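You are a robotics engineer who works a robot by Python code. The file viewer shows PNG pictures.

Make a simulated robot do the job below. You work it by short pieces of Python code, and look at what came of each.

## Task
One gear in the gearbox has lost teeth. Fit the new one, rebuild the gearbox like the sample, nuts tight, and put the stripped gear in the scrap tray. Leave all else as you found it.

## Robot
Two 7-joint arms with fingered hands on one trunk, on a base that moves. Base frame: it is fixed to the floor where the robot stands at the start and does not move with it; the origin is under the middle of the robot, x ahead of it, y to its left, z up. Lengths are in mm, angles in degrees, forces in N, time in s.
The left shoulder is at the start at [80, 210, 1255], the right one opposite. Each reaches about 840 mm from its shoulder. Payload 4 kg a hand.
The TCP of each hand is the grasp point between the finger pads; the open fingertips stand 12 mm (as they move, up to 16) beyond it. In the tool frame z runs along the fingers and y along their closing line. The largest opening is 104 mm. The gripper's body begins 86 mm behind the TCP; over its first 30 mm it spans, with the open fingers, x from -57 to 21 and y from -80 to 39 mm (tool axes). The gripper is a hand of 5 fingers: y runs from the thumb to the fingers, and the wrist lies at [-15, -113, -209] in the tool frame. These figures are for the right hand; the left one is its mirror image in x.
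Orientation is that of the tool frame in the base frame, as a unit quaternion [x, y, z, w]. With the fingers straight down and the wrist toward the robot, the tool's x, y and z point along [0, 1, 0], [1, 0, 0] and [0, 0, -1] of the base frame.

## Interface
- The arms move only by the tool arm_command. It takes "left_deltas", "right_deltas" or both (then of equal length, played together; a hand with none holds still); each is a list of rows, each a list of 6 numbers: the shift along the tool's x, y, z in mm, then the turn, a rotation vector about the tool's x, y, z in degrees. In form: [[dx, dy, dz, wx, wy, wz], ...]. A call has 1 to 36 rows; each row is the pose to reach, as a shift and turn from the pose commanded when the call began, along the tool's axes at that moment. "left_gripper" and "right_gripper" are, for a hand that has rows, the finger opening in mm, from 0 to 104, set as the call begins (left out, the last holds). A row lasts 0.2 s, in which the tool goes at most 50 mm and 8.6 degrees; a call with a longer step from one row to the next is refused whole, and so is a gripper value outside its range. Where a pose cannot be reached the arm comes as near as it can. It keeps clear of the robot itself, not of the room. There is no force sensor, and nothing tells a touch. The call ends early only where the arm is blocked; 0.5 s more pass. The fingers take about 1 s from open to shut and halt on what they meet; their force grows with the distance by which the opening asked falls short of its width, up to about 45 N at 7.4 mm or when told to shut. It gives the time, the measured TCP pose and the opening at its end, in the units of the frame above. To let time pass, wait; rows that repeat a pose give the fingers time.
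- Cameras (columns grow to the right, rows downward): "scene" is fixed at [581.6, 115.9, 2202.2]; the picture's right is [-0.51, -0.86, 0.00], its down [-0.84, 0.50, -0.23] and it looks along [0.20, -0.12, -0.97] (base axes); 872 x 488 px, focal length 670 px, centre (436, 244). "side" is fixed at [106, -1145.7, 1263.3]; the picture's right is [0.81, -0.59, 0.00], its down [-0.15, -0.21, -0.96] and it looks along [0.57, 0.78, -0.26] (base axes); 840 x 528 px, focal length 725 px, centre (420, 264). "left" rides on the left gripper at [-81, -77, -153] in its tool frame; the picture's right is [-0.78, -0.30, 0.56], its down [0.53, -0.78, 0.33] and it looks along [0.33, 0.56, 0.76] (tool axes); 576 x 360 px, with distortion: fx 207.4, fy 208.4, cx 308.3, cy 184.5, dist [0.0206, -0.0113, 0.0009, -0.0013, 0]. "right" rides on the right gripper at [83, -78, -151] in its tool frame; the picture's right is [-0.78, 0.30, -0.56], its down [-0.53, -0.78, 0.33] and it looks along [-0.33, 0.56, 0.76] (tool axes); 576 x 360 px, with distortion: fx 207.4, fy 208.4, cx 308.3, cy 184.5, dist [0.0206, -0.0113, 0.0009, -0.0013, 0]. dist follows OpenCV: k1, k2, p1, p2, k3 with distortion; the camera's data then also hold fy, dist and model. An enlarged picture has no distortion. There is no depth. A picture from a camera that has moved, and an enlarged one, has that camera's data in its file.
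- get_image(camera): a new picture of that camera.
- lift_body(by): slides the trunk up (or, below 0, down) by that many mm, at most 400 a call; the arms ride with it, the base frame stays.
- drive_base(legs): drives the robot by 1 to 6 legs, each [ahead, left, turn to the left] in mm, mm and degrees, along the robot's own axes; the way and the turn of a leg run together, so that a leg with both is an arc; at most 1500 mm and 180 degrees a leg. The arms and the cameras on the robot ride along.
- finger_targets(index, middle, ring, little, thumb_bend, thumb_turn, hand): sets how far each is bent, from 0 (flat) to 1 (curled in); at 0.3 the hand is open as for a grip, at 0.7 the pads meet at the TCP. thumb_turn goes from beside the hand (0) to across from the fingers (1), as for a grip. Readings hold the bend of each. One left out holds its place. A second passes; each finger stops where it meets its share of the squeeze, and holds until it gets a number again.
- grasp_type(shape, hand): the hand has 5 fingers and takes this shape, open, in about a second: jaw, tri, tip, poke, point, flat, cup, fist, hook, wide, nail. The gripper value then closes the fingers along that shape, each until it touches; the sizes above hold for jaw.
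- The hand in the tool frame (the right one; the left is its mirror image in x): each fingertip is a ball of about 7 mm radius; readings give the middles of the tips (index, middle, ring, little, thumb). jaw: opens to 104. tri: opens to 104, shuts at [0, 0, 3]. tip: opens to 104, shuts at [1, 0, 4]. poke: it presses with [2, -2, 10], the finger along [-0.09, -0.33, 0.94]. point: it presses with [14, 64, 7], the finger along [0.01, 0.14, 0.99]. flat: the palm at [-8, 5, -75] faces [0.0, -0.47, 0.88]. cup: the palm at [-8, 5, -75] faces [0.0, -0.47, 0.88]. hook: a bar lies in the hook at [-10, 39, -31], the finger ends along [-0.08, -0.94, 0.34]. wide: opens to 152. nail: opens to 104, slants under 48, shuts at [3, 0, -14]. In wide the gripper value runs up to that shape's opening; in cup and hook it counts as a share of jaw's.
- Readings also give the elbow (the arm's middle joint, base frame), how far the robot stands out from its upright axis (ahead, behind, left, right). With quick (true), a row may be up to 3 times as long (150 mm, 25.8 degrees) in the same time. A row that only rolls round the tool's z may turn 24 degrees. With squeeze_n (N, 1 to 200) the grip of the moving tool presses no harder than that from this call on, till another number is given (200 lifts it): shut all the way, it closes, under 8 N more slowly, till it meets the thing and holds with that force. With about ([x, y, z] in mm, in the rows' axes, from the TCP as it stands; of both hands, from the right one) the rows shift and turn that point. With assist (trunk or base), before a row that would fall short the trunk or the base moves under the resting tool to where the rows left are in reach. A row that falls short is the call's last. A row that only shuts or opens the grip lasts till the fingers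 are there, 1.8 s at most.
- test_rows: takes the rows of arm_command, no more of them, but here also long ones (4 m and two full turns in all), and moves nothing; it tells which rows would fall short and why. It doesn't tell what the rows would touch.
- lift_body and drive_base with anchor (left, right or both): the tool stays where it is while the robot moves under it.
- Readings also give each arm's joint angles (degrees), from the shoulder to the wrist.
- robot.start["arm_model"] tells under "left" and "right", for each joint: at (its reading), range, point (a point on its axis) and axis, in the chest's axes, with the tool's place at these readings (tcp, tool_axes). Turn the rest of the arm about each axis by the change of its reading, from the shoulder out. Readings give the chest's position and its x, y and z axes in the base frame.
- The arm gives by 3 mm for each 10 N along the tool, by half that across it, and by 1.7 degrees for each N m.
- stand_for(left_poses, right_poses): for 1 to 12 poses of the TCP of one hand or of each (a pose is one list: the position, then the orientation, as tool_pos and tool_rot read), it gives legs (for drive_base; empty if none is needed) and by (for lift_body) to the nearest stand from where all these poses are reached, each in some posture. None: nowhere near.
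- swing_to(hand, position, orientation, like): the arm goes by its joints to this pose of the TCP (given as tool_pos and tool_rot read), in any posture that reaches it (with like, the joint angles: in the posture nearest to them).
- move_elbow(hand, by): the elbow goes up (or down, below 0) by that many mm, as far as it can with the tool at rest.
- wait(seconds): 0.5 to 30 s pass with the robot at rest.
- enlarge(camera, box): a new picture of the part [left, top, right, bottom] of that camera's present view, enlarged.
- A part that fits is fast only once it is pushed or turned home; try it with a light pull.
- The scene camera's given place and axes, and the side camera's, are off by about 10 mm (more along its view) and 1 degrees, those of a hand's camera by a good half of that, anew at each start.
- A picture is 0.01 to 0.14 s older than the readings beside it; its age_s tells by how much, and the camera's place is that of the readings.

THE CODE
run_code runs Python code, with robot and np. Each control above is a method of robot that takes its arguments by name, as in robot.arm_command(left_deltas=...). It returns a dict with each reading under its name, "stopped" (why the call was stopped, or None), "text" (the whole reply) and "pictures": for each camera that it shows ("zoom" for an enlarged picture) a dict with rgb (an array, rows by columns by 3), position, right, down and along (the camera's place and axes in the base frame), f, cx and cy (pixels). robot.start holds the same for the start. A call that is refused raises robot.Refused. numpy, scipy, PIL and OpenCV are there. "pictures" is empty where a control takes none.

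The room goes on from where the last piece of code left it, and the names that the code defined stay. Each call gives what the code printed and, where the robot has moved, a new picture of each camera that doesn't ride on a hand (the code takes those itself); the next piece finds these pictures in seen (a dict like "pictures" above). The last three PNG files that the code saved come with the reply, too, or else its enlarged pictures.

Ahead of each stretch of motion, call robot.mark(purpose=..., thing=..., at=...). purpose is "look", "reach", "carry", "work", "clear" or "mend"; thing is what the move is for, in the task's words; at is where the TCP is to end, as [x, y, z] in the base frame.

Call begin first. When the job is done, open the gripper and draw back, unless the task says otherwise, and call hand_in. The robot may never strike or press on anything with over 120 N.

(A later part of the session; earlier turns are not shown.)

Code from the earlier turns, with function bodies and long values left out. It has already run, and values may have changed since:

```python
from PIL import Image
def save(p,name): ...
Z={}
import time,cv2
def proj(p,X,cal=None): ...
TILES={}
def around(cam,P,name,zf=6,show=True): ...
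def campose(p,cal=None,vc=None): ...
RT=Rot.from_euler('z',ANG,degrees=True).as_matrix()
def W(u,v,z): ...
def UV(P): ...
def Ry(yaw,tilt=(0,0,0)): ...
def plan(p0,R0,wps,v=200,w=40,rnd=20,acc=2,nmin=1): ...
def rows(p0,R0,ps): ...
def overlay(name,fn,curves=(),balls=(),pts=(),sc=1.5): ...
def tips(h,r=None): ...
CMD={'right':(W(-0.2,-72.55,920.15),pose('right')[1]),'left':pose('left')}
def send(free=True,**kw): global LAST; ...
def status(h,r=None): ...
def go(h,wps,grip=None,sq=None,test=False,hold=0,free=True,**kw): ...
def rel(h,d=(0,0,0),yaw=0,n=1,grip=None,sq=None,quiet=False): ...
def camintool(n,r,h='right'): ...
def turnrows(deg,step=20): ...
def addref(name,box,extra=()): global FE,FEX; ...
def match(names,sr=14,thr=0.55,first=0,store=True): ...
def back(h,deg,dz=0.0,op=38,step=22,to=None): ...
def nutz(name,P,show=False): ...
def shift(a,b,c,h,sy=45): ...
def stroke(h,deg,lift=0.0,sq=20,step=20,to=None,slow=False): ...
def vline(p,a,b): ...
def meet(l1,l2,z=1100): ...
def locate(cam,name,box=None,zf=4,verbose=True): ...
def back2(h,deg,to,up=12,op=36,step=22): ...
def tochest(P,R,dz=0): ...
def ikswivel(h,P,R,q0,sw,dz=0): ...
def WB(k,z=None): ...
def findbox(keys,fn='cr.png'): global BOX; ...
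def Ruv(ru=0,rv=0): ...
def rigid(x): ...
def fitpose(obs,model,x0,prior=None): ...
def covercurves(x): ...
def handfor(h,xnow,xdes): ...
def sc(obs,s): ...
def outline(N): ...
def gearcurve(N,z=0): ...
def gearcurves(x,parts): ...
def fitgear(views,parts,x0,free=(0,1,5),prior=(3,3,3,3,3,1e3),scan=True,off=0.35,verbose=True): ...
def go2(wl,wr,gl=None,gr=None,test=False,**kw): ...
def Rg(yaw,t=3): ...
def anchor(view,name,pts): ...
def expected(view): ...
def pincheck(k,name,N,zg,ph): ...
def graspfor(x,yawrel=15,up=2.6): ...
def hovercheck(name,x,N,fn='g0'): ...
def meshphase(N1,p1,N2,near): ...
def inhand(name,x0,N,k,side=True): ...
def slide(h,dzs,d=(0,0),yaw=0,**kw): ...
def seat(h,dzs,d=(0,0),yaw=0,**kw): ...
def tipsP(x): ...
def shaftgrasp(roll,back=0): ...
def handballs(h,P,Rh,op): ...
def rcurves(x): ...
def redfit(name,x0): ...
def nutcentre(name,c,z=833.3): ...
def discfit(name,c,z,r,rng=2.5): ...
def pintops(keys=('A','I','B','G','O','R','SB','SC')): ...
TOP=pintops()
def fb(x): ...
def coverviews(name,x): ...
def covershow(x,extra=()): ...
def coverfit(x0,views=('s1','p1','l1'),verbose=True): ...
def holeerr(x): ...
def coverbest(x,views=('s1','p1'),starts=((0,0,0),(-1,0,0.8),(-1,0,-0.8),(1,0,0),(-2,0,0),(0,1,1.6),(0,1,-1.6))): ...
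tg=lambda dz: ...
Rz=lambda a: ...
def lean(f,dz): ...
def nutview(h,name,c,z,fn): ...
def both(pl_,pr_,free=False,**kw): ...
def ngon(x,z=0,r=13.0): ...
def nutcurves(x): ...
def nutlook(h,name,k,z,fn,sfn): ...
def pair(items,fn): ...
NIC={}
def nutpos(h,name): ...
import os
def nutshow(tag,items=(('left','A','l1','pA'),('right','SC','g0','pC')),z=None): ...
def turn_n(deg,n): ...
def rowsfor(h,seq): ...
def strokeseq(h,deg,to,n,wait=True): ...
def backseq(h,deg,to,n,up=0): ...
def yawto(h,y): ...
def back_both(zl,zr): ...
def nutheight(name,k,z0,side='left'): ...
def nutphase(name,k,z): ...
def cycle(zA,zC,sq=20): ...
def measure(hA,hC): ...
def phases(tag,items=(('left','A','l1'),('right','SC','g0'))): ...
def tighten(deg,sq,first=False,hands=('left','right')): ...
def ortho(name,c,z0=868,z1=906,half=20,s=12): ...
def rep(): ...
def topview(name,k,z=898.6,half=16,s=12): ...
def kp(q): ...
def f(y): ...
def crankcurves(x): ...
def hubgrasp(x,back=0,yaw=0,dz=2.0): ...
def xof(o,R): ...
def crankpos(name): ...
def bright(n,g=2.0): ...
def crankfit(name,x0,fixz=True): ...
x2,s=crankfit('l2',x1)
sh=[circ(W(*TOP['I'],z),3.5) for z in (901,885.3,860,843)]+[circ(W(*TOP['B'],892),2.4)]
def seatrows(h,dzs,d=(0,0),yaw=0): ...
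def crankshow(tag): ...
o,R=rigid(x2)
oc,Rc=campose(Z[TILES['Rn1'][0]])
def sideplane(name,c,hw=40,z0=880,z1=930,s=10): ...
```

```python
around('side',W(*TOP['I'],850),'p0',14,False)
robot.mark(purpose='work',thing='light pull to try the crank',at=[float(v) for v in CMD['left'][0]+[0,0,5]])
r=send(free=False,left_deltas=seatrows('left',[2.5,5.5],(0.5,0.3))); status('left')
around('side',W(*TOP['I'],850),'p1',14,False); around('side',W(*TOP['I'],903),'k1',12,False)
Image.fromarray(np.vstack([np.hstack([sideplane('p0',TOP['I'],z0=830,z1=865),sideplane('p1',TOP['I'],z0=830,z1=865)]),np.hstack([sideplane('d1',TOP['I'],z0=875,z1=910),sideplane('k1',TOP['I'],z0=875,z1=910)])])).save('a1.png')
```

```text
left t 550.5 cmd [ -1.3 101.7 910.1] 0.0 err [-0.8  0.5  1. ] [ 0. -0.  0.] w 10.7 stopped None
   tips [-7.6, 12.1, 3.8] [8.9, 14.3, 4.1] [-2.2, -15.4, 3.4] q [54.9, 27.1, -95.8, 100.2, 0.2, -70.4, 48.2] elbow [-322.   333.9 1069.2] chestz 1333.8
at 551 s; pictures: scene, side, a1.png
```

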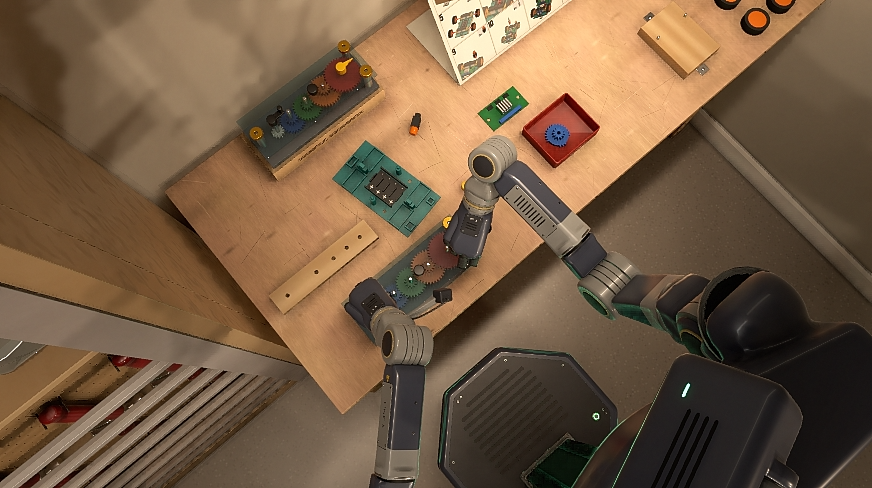

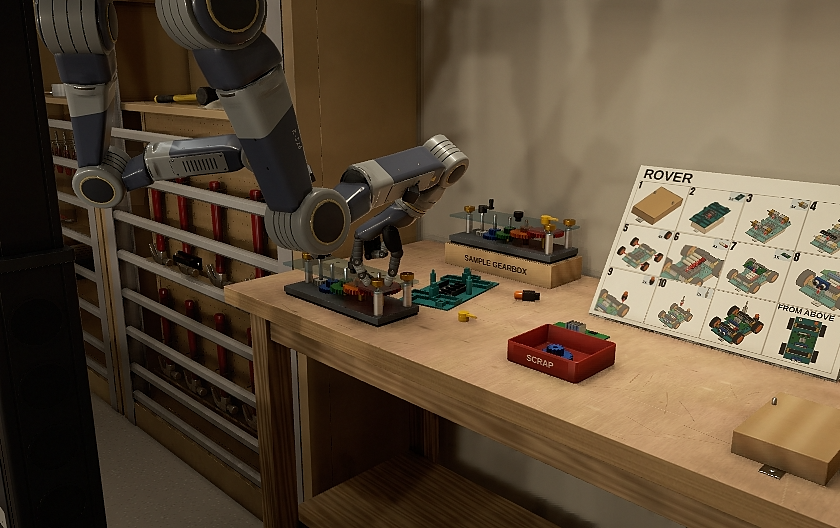

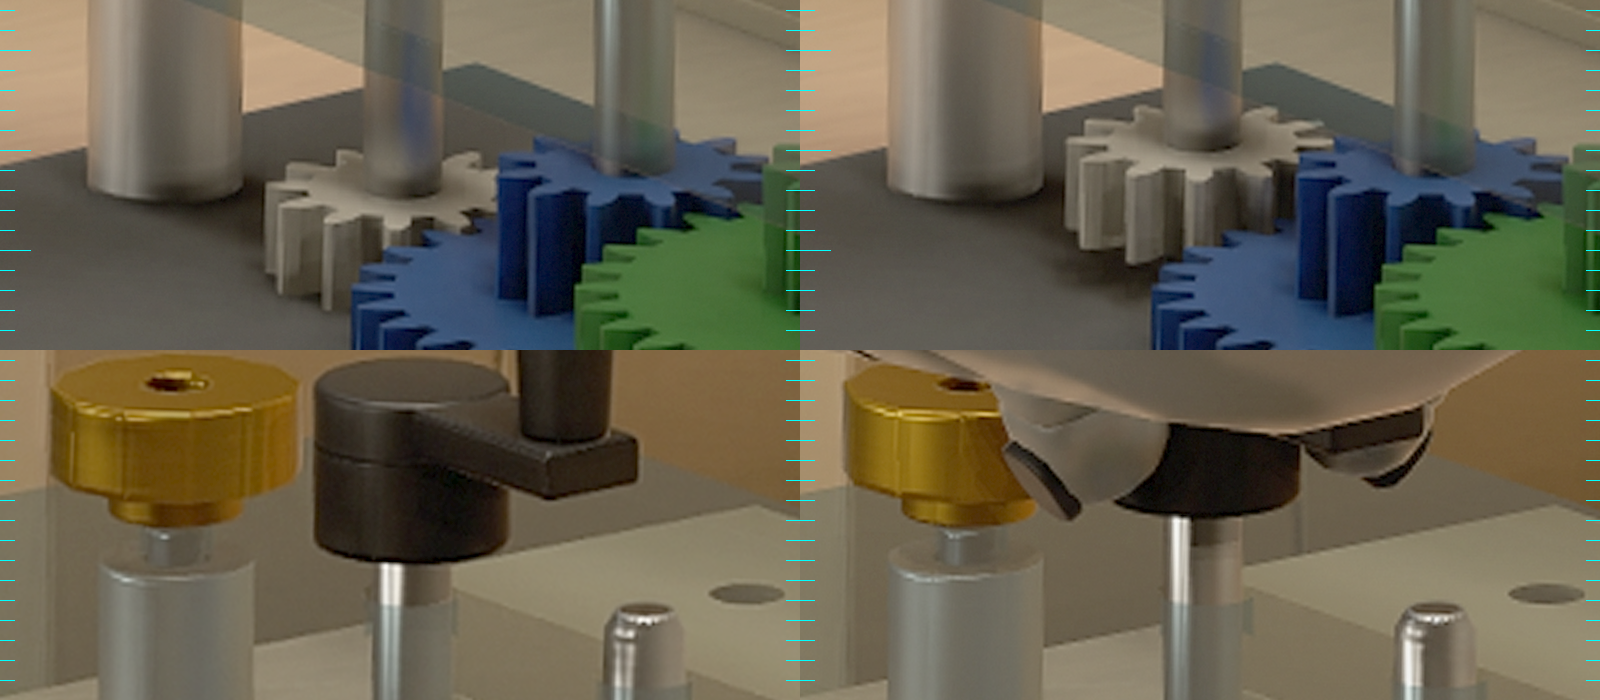

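```python
robot.mark(purpose='work',thing='set crank and input shaft back down',at=[float(v) for v in CMD['left'][0]+[0,0,-5.5]])
r=send(free=False,left_deltas=seatrows('left',[-3,-5.8],(0,0))); status('left')
around('side',W(*TOP['I'],850),'p1',14,False); around('side',W(*TOP['I'],903),'k1',12,False)
Image.fromarray(np.vstack([np.hstack([sideplane('p0',TOP['I'],z0=830,z1=865),sideplane('p1',TOP['I'],z0=830,z1=865)]),np.hstack([sideplane('d1',TOP['I'],z0=875,z1=910),sideplane('k1',TOP['I'],z0=875,z1=910)])])).save('a1.png')
pL,RL=CMD['left']
wl=[(pL+[0,0,45],RL,150),(W(-30,150,995),Ry(-5)),(W(-110,260,1010),Ry(-15))]
ps=[(pL,RL)]+plan(pL,RL,wl,v=230); print(len(ps),[UV(p).round().tolist() for p,_ in ps])
to=W(TOP['SB'][0]+0.2,TOP['SB'][1]-0.8,903.2)
rr=rowsfor('right',strokeseq('right',-200,to,10)); print(len(rr),rr)
ps=ps+[ps[-1]]*(len(rr)-len(ps))
print(robot.test_rows(left_deltas=rows(pL,RL,ps),right_deltas=rr)['text'])
```

```text
left t 551.9 cmd [ -1.3 101.7 904.3] 0.0 err [ 0.1 -0.4  1.1] [-0.1  0.   0. ] w 11.9 stopped None
   tips [-9.3, 10.8, 2.7] [8.9, 14.3, 4.1] [-1.2, -13.1, 2.8] q [55.1, 26.8, -96.2, 99.3, -0.3, -69.4, 48.4] elbow [-321.2  330.7 1065.8] chestz 1333.9
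9 [[-1.0, 102.0, 904.0], [-1.0, 102.0, 917.0], [-2.0, 103.0, 942.0], [-13.0, 122.0, 968.0], [-30.0, 149.0, 991.0], [-52.0, 180.0, 999.0], [-75.0, 212.0, 1003.0], [-98.0, 244.0, 1008.0], [-110.0, 260.0, 1010.0]]
12 [[0.0, 0.0, 0.0, 0.0, 0.0, -0.0], [0.489, -0.246, 0.476, 0.0, 0.0, -0.0], [0.489, -0.246, 0.476, 0.0, 0.0, 11.111], [0.489, -0.246, 0.476, 0.0, 0.0, 33.333], [0.489, -0.246, 0.476, 0.0, 0.0, 55.556], [0.489, -0.246, 0.476, 0.0, 0.0, 77.778], [0.489, -0.246, 0.476, 0.0, 0.0, 100.0], [0.489, -0.246, 0.476, 0.0, 0.0, 122.222], [0.489, -0.246, 0.476, 0.0, 0.0, 144.444], [0.489, -0.246, 0.476, 0.0, 0.0, 166.667], [0.489, -0.246, 0.476, 0.0, 0.0, 188.889], [0.489, -0.246, 0.476, 0.0, 0.0, 200.0]]
every row is in reach
left fingertips at the last pose, as now bent (base frame): [[660.0, 230.0, 1008.0], [664.0, 247.0, 1007.0], [648.0, 265.0, 1076.0], [648.0, 277.0, 1081.0], [636.0, 240.0, 1008.0]]
right fingertips at the last pose, as now bent (base frame): [[792.0, -126.0, 897.0], [775.0, -132.0, 898.0], [752.0, -115.0, 960.0], [742.0, -118.0, 966.0], [773.0, -96.0, 899.0]]
at 552 s; pictures: scene, side, a1.png
```

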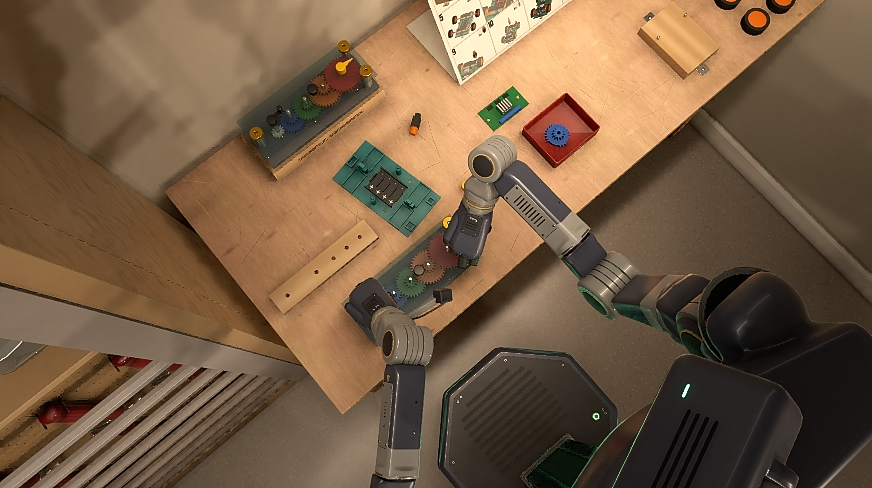

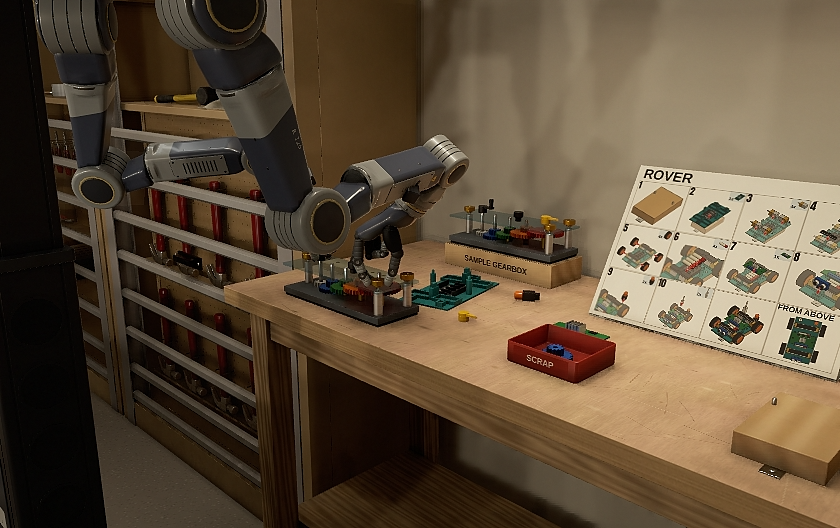

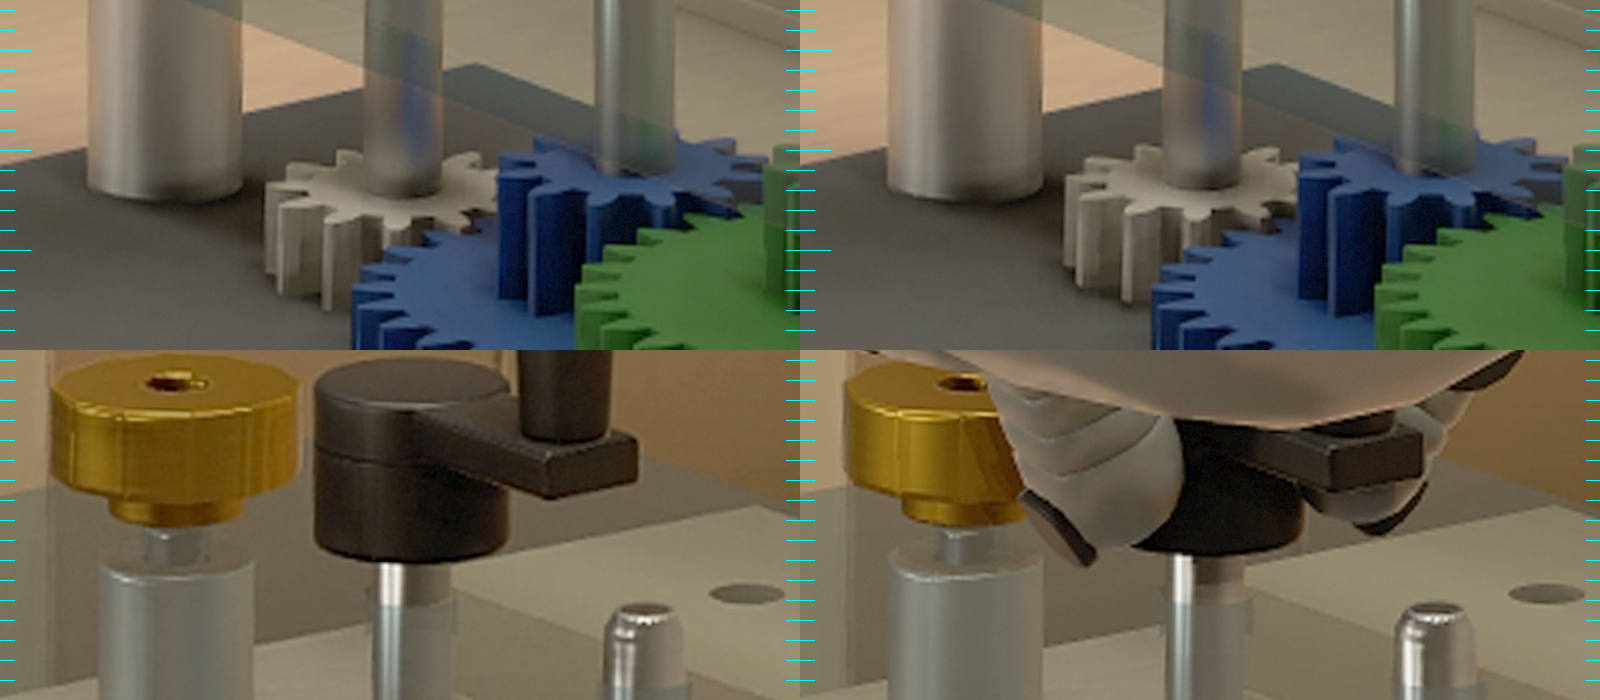

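```python
robot.mark(purpose='work',thing='screw on the third nut (left hand lets go of the crank)',at=[float(v) for v in to])
r=send(free=False,left_deltas=rows(pL,RL,ps),right_deltas=rr,left_gripper=45,right_gripper=0,squeeze_n=20); status('left'); status('right')
around('side',W(*TOP['I'],850),'p1',14,False); around('side',W(*TOP['I'],903),'k1',12,False)
Image.fromarray(np.vstack([np.hstack([sideplane('p0',TOP['I'],z0=830,z1=865),sideplane('p1',TOP['I'],z0=830,z1=865)]),np.hstack([sideplane('d1',TOP['I'],z0=875,z1=910),sideplane('k1',TOP['I'],z0=875,z1=910)])])).save('a1.png')
nutshow('n4',items=(('right','SB','g0','pC'),),z=902); print(nutheight('pC','SB',903.2))
```

```text
left t 556.1 cmd [-110.  260. 1010.] -15.0 err [-1.   0.5 -2.7] [ 0.1 -0.1  0.3] w 44.9 stopped None
   tips [-9.3, 29.4, 4.1] [9.5, 30.5, 3.7] [-0.3, -31.0, 3.2] q [104.5, 63.6, -113.8, 128.7, 43.5, -54.2, 19.0] elbow [-469.6  466.  1206.4] chestz 1333.8
right t 556.1 cmd [ -35.9 -109.2  903.2] -80.1 err [-0.1  0.3 -0.8] [-0.2 -0.6  0.2] w 14.7 stopped None
   tips [8.2, 14.7, 5.6] [-10.0, 13.2, 2.7] [-0.4, -17.2, 3.1] q [-24.2, 20.4, -14.0, 79.1, -31.2, -113.5, 107.6] elbow [-305.3 -179.9 1044.9] chestz 1333.8
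Rn4_0 130 [1.4 0.6] [0.6 0.9]
SB if still fixed in the hand [ -37.  -107.1  902.4] [-0.8  1.3]
903.15
at 556 s; pictures: scene, side, a1.png, nSB.png
```

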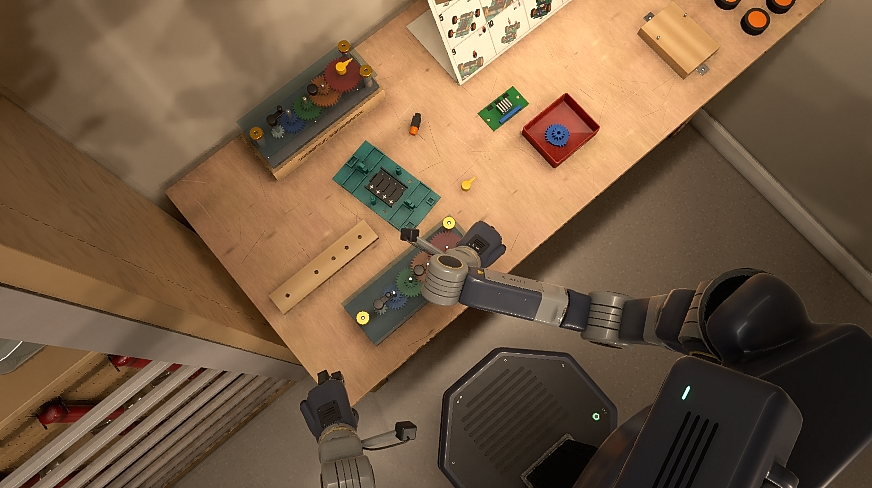

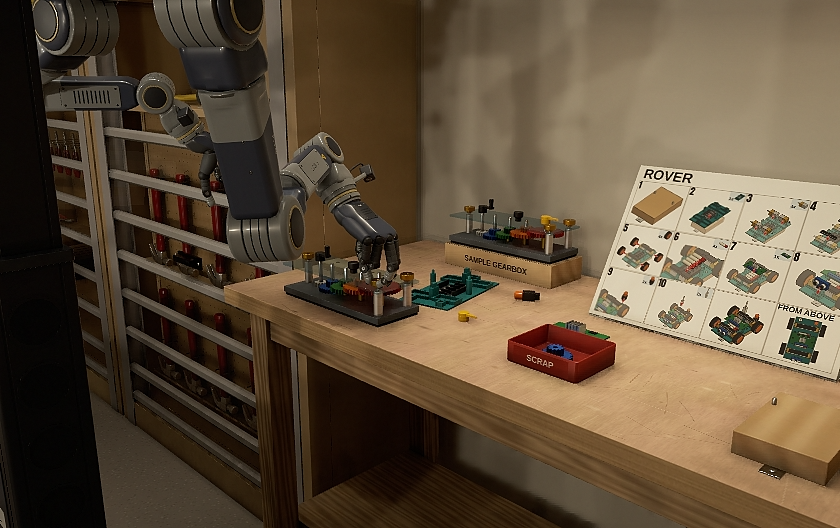

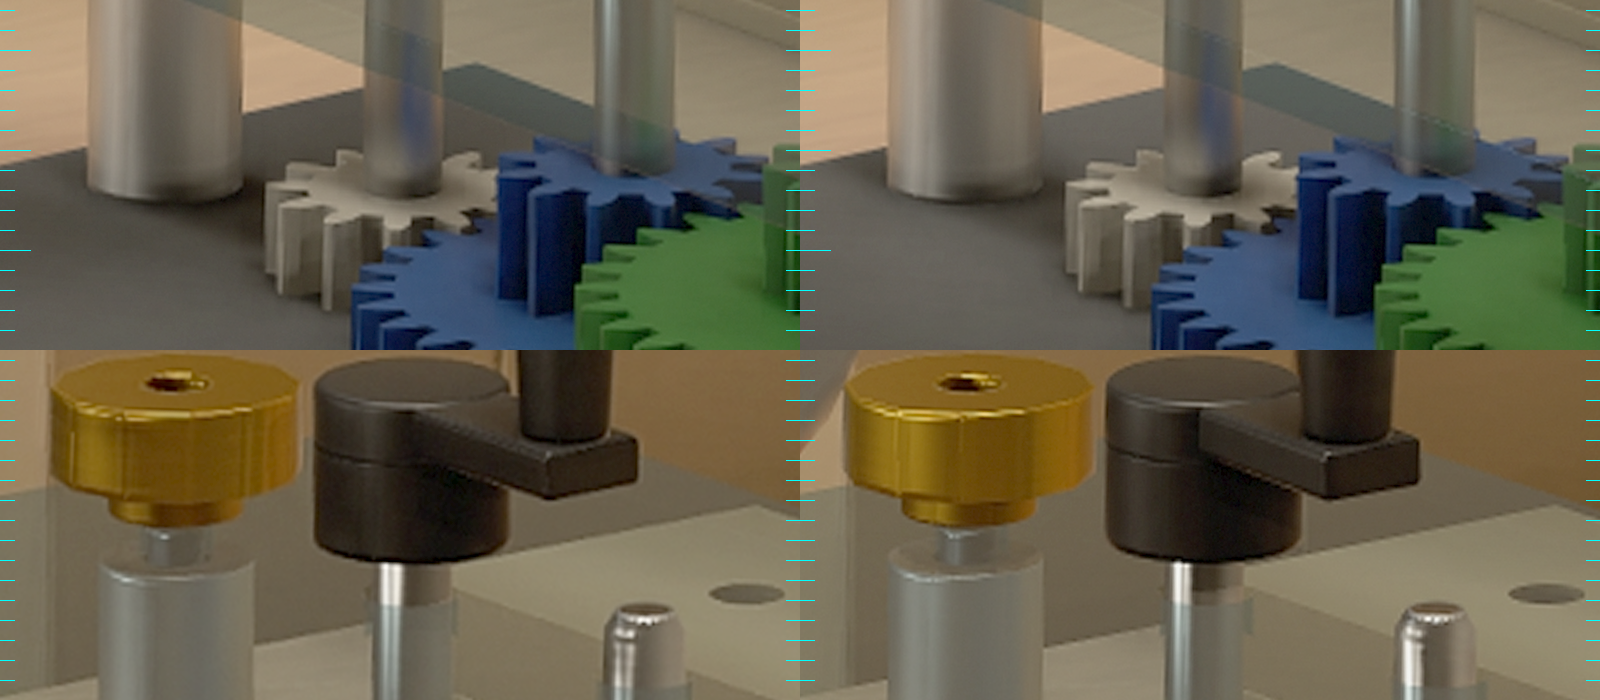

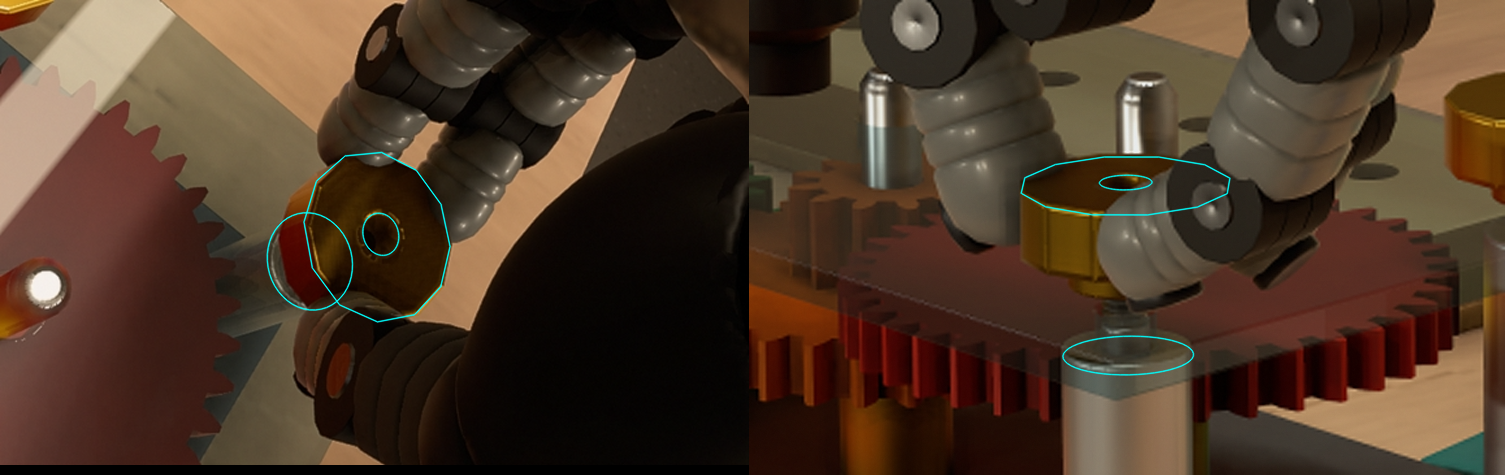

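```python
hB=903.15
def cycle(sq=20,deg=200):
    global hB
    z=max(hB-1.2+0.5,899.8)
    r=send(free=False,right_deltas=rowsfor('right',backseq('right',yawto('right',120),W(-35.6,-109.2,z),8)),right_gripper=35)
    r=send(free=False,right_deltas=rowsfor('right',strokeseq('right',-deg,W(-35.6,-109.4,max(z-0.4,899.8)),10)),right_gripper=0,squeeze_n=sq)
    around('side',W(*TOP['SB'],895),'pC',16,False); h=nutheight('pC','SB',hB-0.5)
    print(r['time_s'],r['stopped'],r['right_err'][0].round(1),r['right_err'][1].round(1),r['right_gripper_width'],'h',h,'step',round(hB-h,2)); d=hB-h; hB=h; return d
print(rowsfor('right',backseq('right',yawto('right',120),W(-35.6,-109.2,902.4),8)))
robot.mark(purpose='work',thing='screw down the third nut',at=[float(v) for v in W(-35.6,-109.3,900)])
for i in range(3):
    d=cycle()
    if not 0.3<d<0.9: break
nutshow('n5',items=(('right','SB','g0','pC'),),z=hB-1.2)
```

```text
[[0.0, 0.0, 0.0, 0.0, 0.0, -0.0], [0.332, 0.098, 0.8, 0.0, 0.0, -0.0], [0.332, 0.098, 0.8, 0.0, 0.0, -11.114], [0.332, 0.098, 0.8, 0.0, 0.0, -33.343], [0.332, 0.098, 0.8, 0.0, 0.0, -55.572], [0.332, 0.098, 0.8, 0.0, 0.0, -77.801], [0.332, 0.098, 0.8, 0.0, 0.0, -100.03], [0.332, 0.098, 0.8, 0.0, 0.0, -122.259], [0.332, 0.098, 0.8, 0.0, 0.0, -144.488], [0.332, 0.098, 0.8, 0.0, 0.0, -166.717], [0.332, 0.098, 0.8, 0.0, 0.0, -188.946], [0.332, 0.098, 0.8, 0.0, 0.0, -200.061]]
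563.6 None [-1.   0.9 -0.5] [ 0.1 -0.4  0.1] 17.3 h 902.6 step 0.55
571.0 None [-2.3  0.3 -0.7] [ 0.1 -0.3  0.1] 15.8 h 902.0 step 0.6
578.5 None [-0.9  0.9 -0.5] [-0.3 -0.4  0.5] 15.3 h 901.55 step 0.45
Rn5_0 127 [1.7 0.2] [0.7 0.8]
SB if still fixed in the hand [ -36.9 -107.1  899.7] [-0.7  1.2]
at 579 s; pictures: scene, side, nSB.png
```

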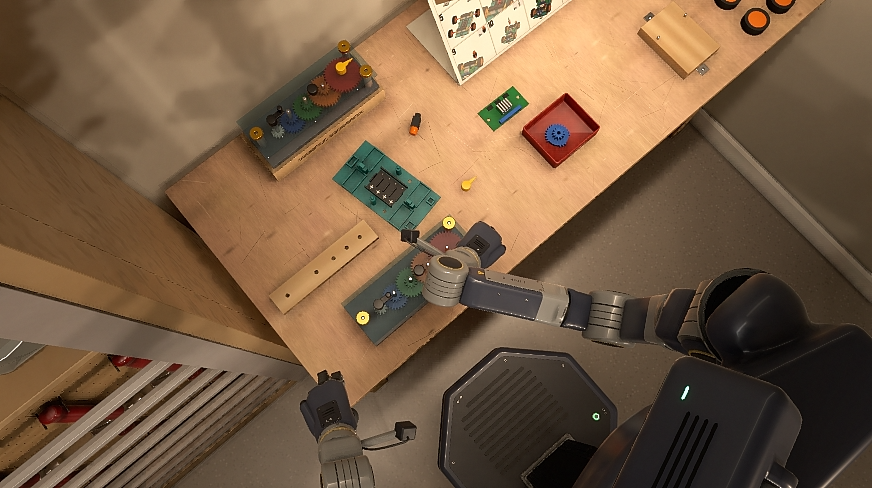

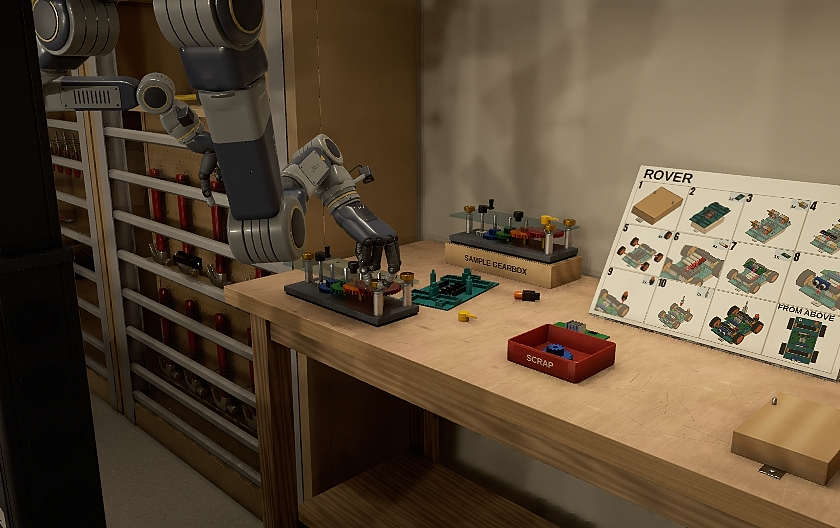

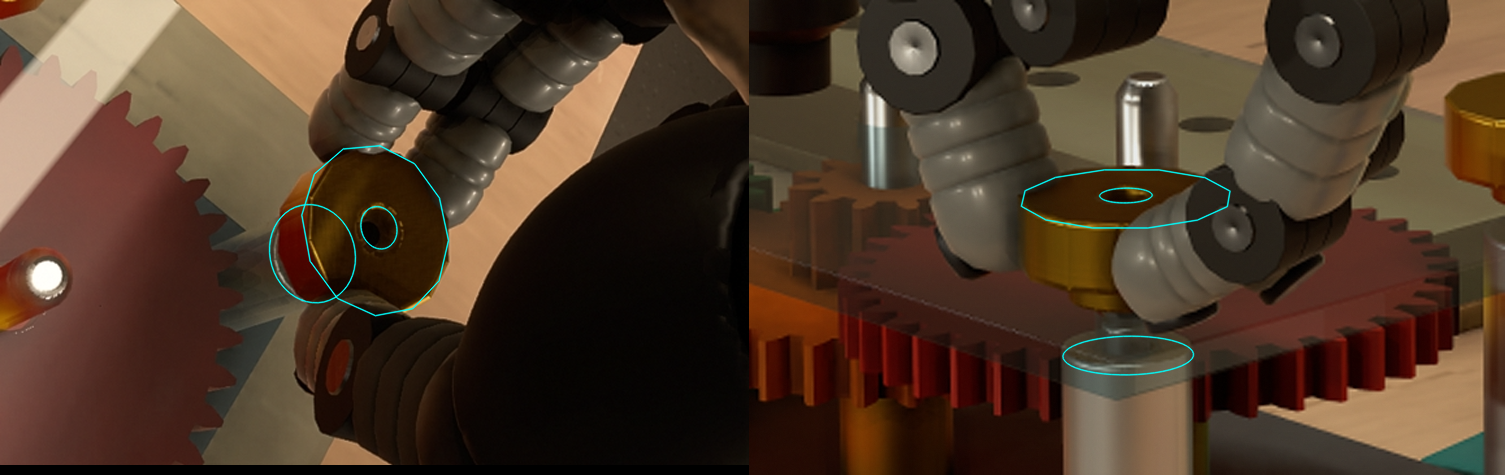

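```python
for i in range(3):
    d=cycle()
    if not 0.3<d<0.9: break
print('orig',nutheight('d3','SB',899.7),nutheight('d3','SC',899.7),'now SC',nutheight(around('side',W(*TOP['SC'],895),'pA',16,False) and 'pA','SC',899.7))
nutshow('n6',items=(('right','SB','g0','pC'),),z=hB-1.2)
```

```text
585.9 None [-0.5  0.9  0.3] [-0.3 -0.7  0.2] 16.0 h 900.95 step 0.6
593.2 None [-4.3  1.8 -1.6] [ 0.2 -0.2 -0. ] 9.1 h 900.4 step 0.55
600.8 None [-0.1 -4.4 -1.1] [-0.3 -0.7 -0.4] 2.7 h 900.05 step 0.35
orig 899.75 899.8 now SC 899.6
Rn6_0 123 [1.5 1.2] [0.3 0.6]
SB if still fixed in the hand [ -36.7 -112.4  897.2] [-0.6 -4.1]
at 601 s; pictures: scene, side, nSB.png
```

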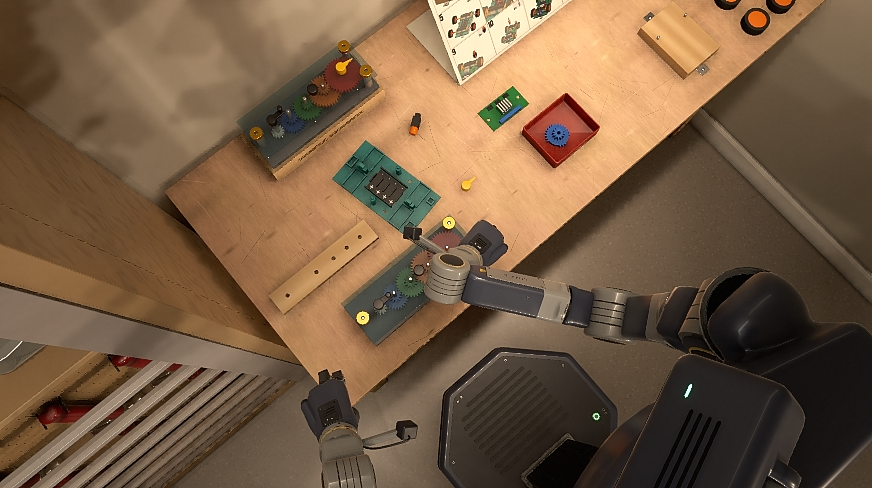

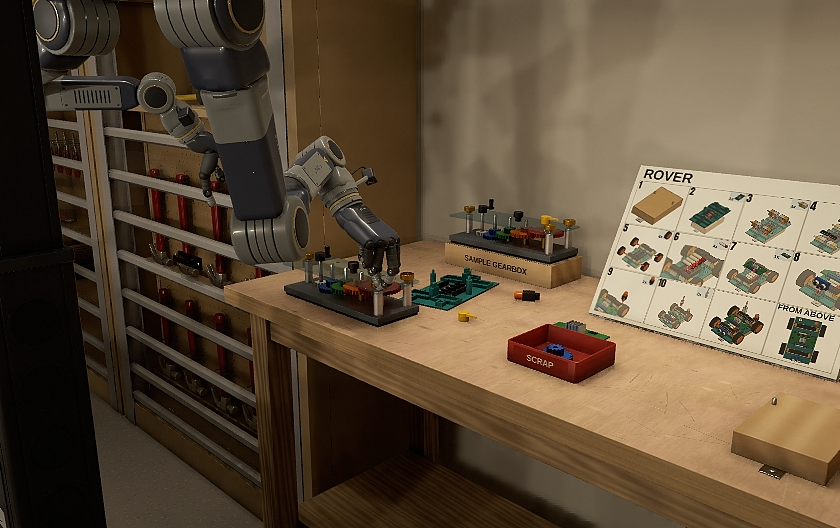

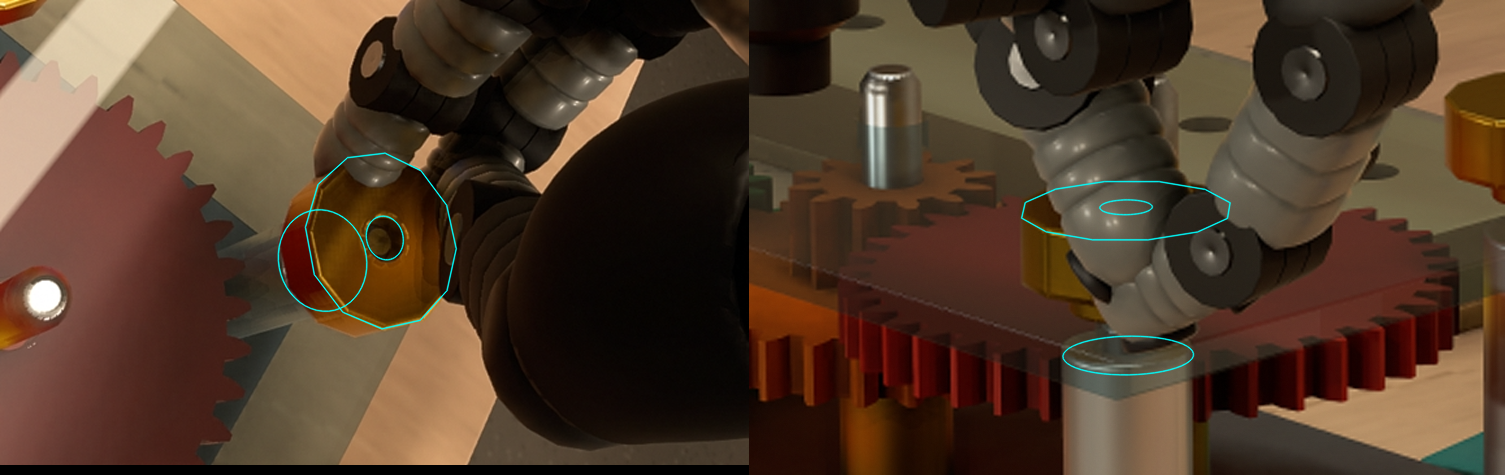

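```python
around('side',W(0,-10,875),'s2',8); status('right')
around('side',W(*TOP['O'],885),'p1',16,False)
Image.fromarray(np.hstack([sideplane('d1',TOP['O'],hw=30,z0=865,z1=915),sideplane('p1',TOP['O'],hw=30,z0=865,z1=915)])).save('a1.png')
```

```text
right t 600.8 cmd [ -35.6 -109.4  899.8] -80.0 err [-0.1 -4.4 -1.1] [-0.3 -0.7 -0.4] w 2.7 stopped None
   tips [7.7, 6.0, 3.2] [-9.5, 6.3, 3.3] [-10.8, 7.5, -5.0] q [-20.4, 20.3, -18.6, 78.6, -29.3, -113.1, 109.3] elbow [-302.3 -189.4 1047.3] chestz 1335.2
at 601 s; pictures: s2.png, a1.png
```

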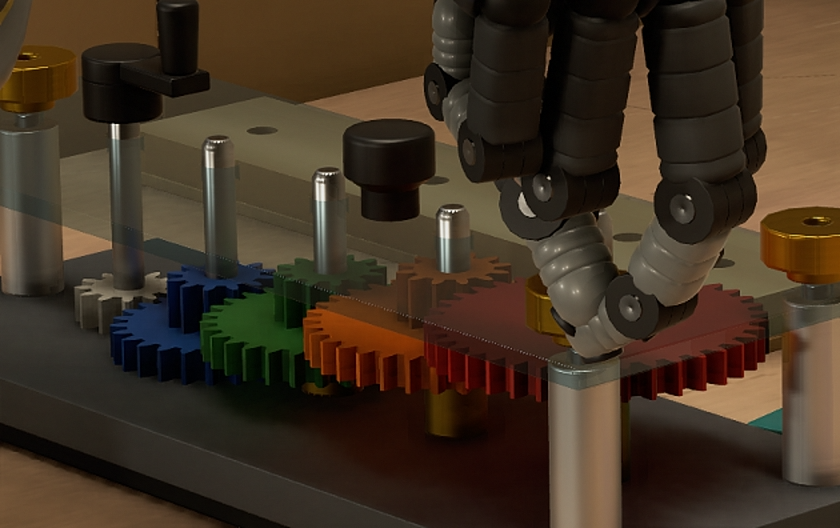

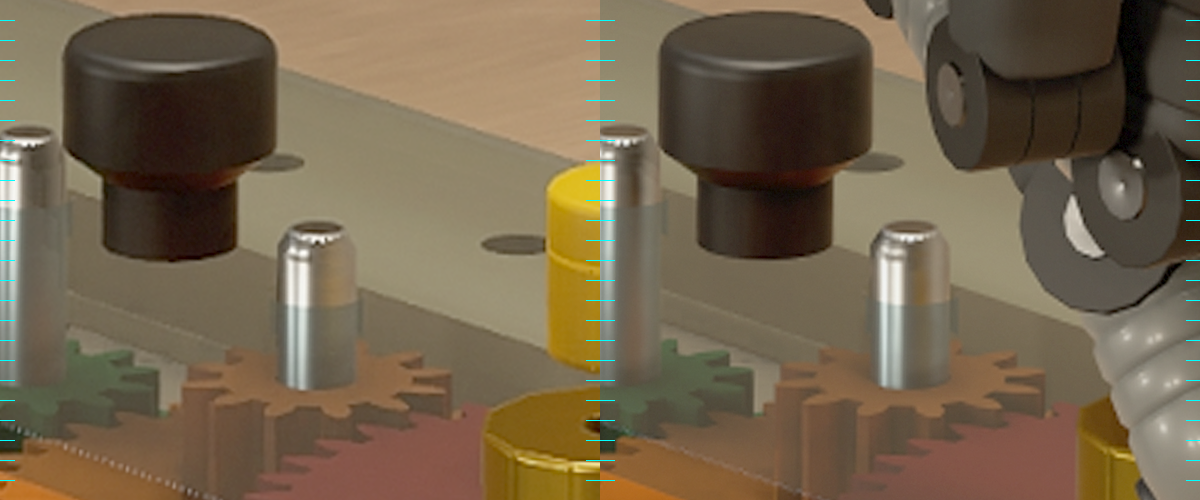

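```python
robot.mark(purpose='work',thing='tighten the third nut',at=[float(v) for v in W(-35.6,-109.2,900.3)])
r=send(free=False,right_deltas=rowsfor('right',backseq('right',yawto('right',120),W(-35.6,-109.0,900.4),9,up=5)),right_gripper=35); status('right')
ph0=phases('n7',items=(('right','SB','g0'),)); around('side',W(*TOP['SB'],895),'pC',16,False); print(ph0,nutheight('pC','SB',899.9))
overlay('g0','a1.png',nutcurves(np.r_[TOP['SB'],898.9,0,0,ph0[0]])[::2],tips('right'),sc=1.4)
save(Z['pC'],'a2.png')
```

```text
right t 605.2 cmd [ -35.6 -109.   900.4] 120.0 err [1.6 0.5 0.7] [-0.2 -0.3  0.2] w 35.6 stopped None
   tips [8.8, 24.6, 4.4] [-8.6, 24.7, 3.9] [-0.3, -25.7, 3.1] q [6.1, 28.1, -12.6, 68.4, 41.1, -109.1, -106.9] elbow [-261.7 -230.2 1058. ] chestz 1334.2
Rn7_0 20 [-1.1  0.1] [0.1 0.3]
[21.1] 899.85
at 605 s; pictures: scene, side, a1.png, a2.png
```

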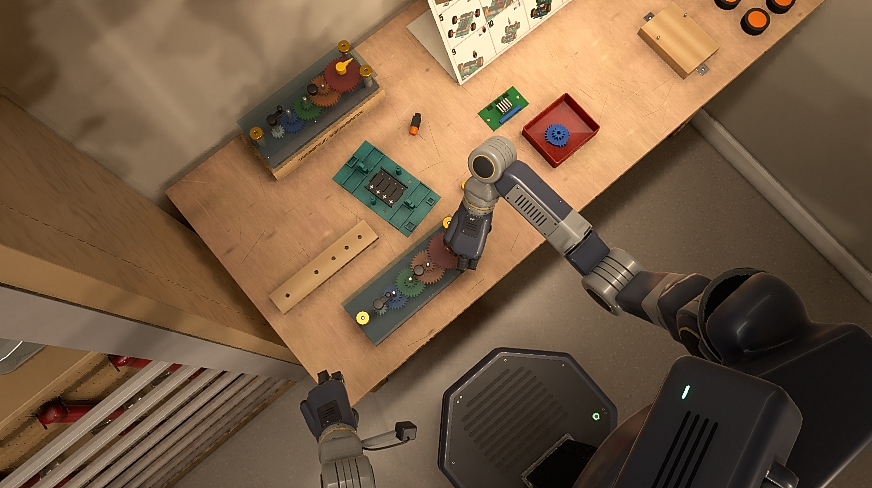

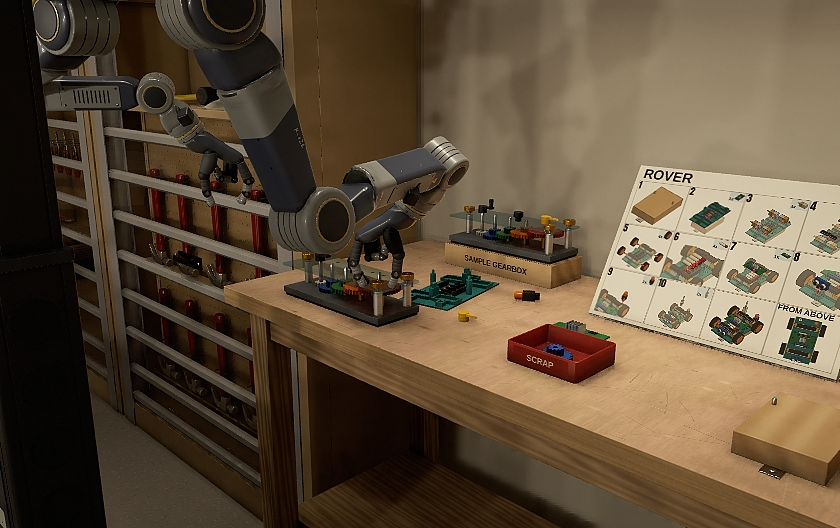

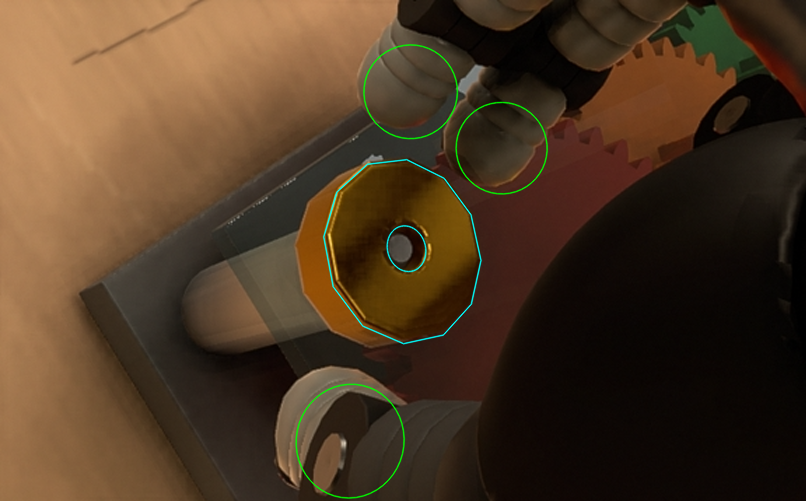

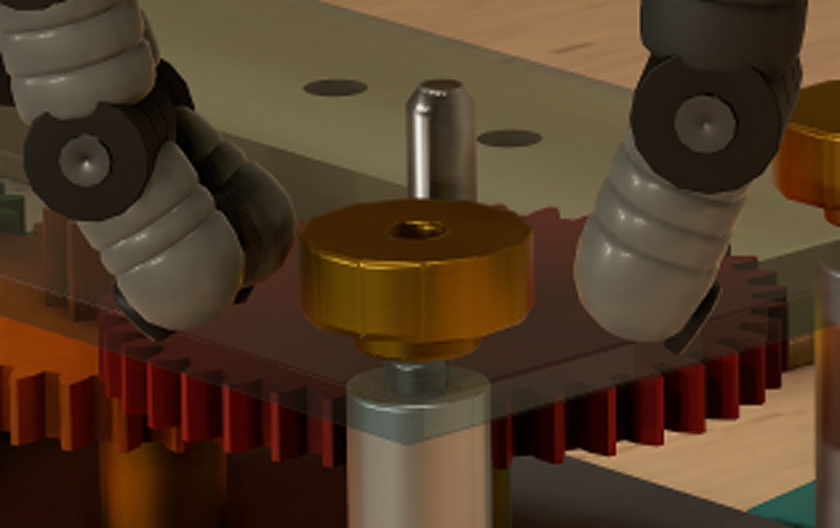

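```python
def tight1(deg,first=False,op=14,sq=30,tag='x',d=(0,0,0)):
    n=max(3,int(np.ceil(abs(deg)/18))+1); dd=RT@np.array(d,float)
    a=dict(right_deltas=rowsfor('right',([(dd,0)] if first else [])+[(dd,t) for t in turn_n(deg,n)]))
    if first: a['right_gripper']=op
    r=send(free=False,squeeze_n=sq,**a)
    ph=phases(tag,items=(('right','SB','g0'),)); around('side',W(*TOP['SB'],895),'pC',16,False)
    print(r['time_s'],r['stopped'],r['right_err'][0].round(1),r['right_err'][1].round(1),r['right_gripper_width'],'tips',r['right_fingertips'][0],r['right_fingertips'][1],r['right_fingertips'][4],'phase',ph,'h',nutheight('pC','SB',899.7))
    pair([('g0',nutcurves(np.r_[TOP['SB'],898.8,0,0,ph[0]])[::2],1.3),('pC',[],0.9)],'a1.png'); os.remove('_t.png')
    return ph[0]
ph1=tight1(-105,first=True,tag='n8',d=(-0.4,0,-0.3))
```

```text
Rn8_0 101 [ 0.5 -1.1] [0.6 0.6]
607.9 None [ 0.  -0.5 -1.9] [-0.   0.   0.1] 16.7 tips [10.8, 14.2, 2.5] [-9.4, 14.5, 3.3] [-4.5, -15.0, 2.0] phase [10.9] h 899.75
at 608 s; pictures: scene, side, a1.png
```

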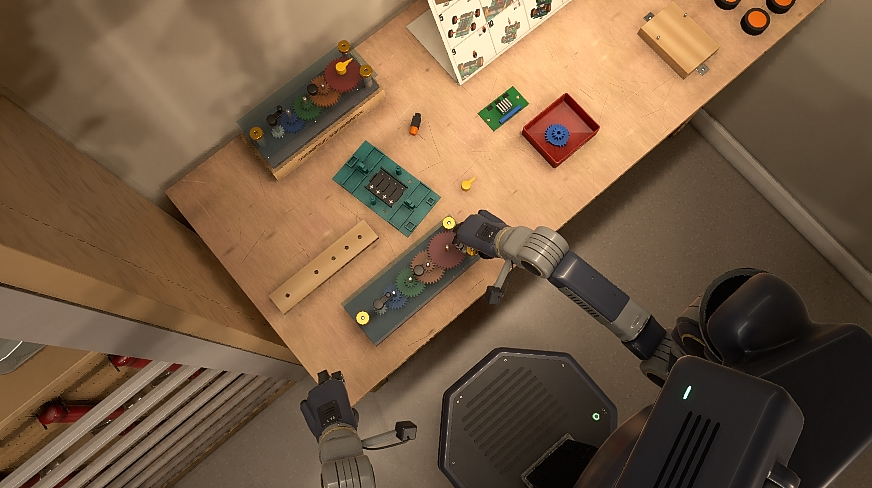

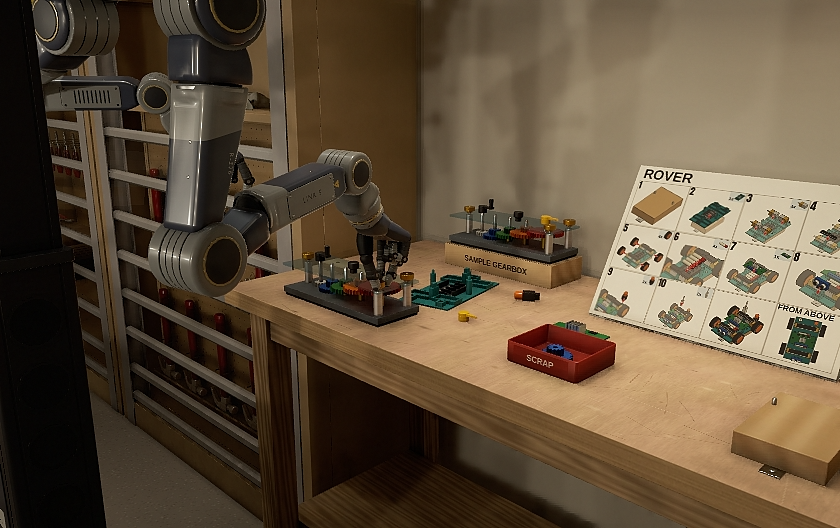

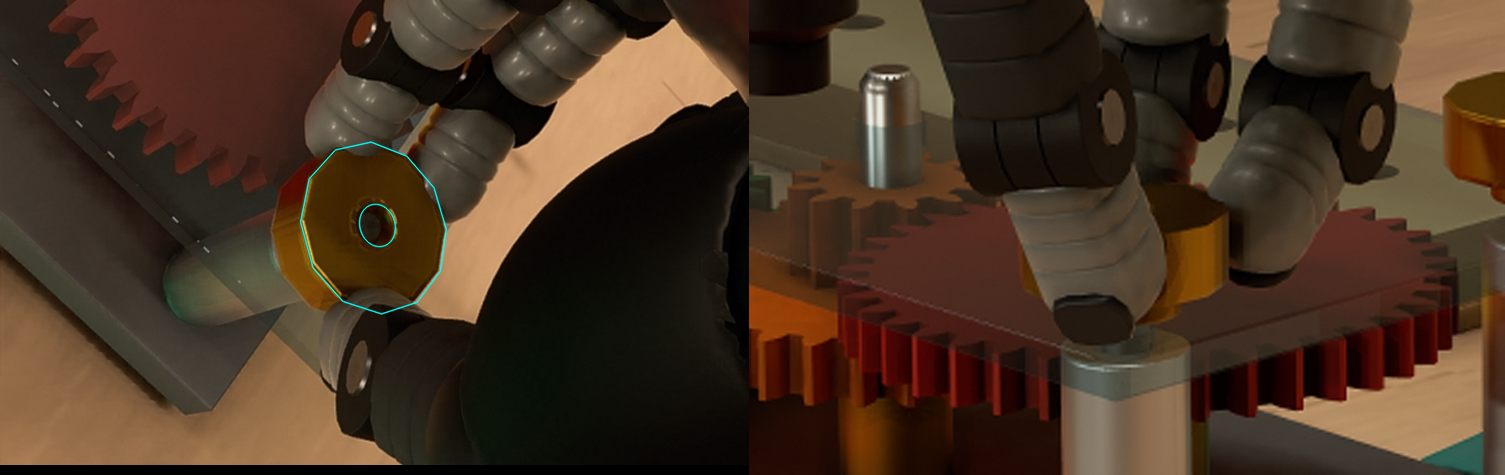

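```python
ph2=tight1(-22,tag='n9',d=(0,0,0.6))
```

```text
Rn9_0 76 [ 3.5 -3.9] [1.7 1.9]
609.0 None [-1.1 -1.  -0.3] [ 0.  -0.   0.2] 17.4 tips [8.5, 16.6, 4.2] [-9.4, 12.7, 2.1] [-4.4, -14.6, 0.8] phase [21.4] h 900.8
at 609 s; pictures: scene, side, a1.png
```

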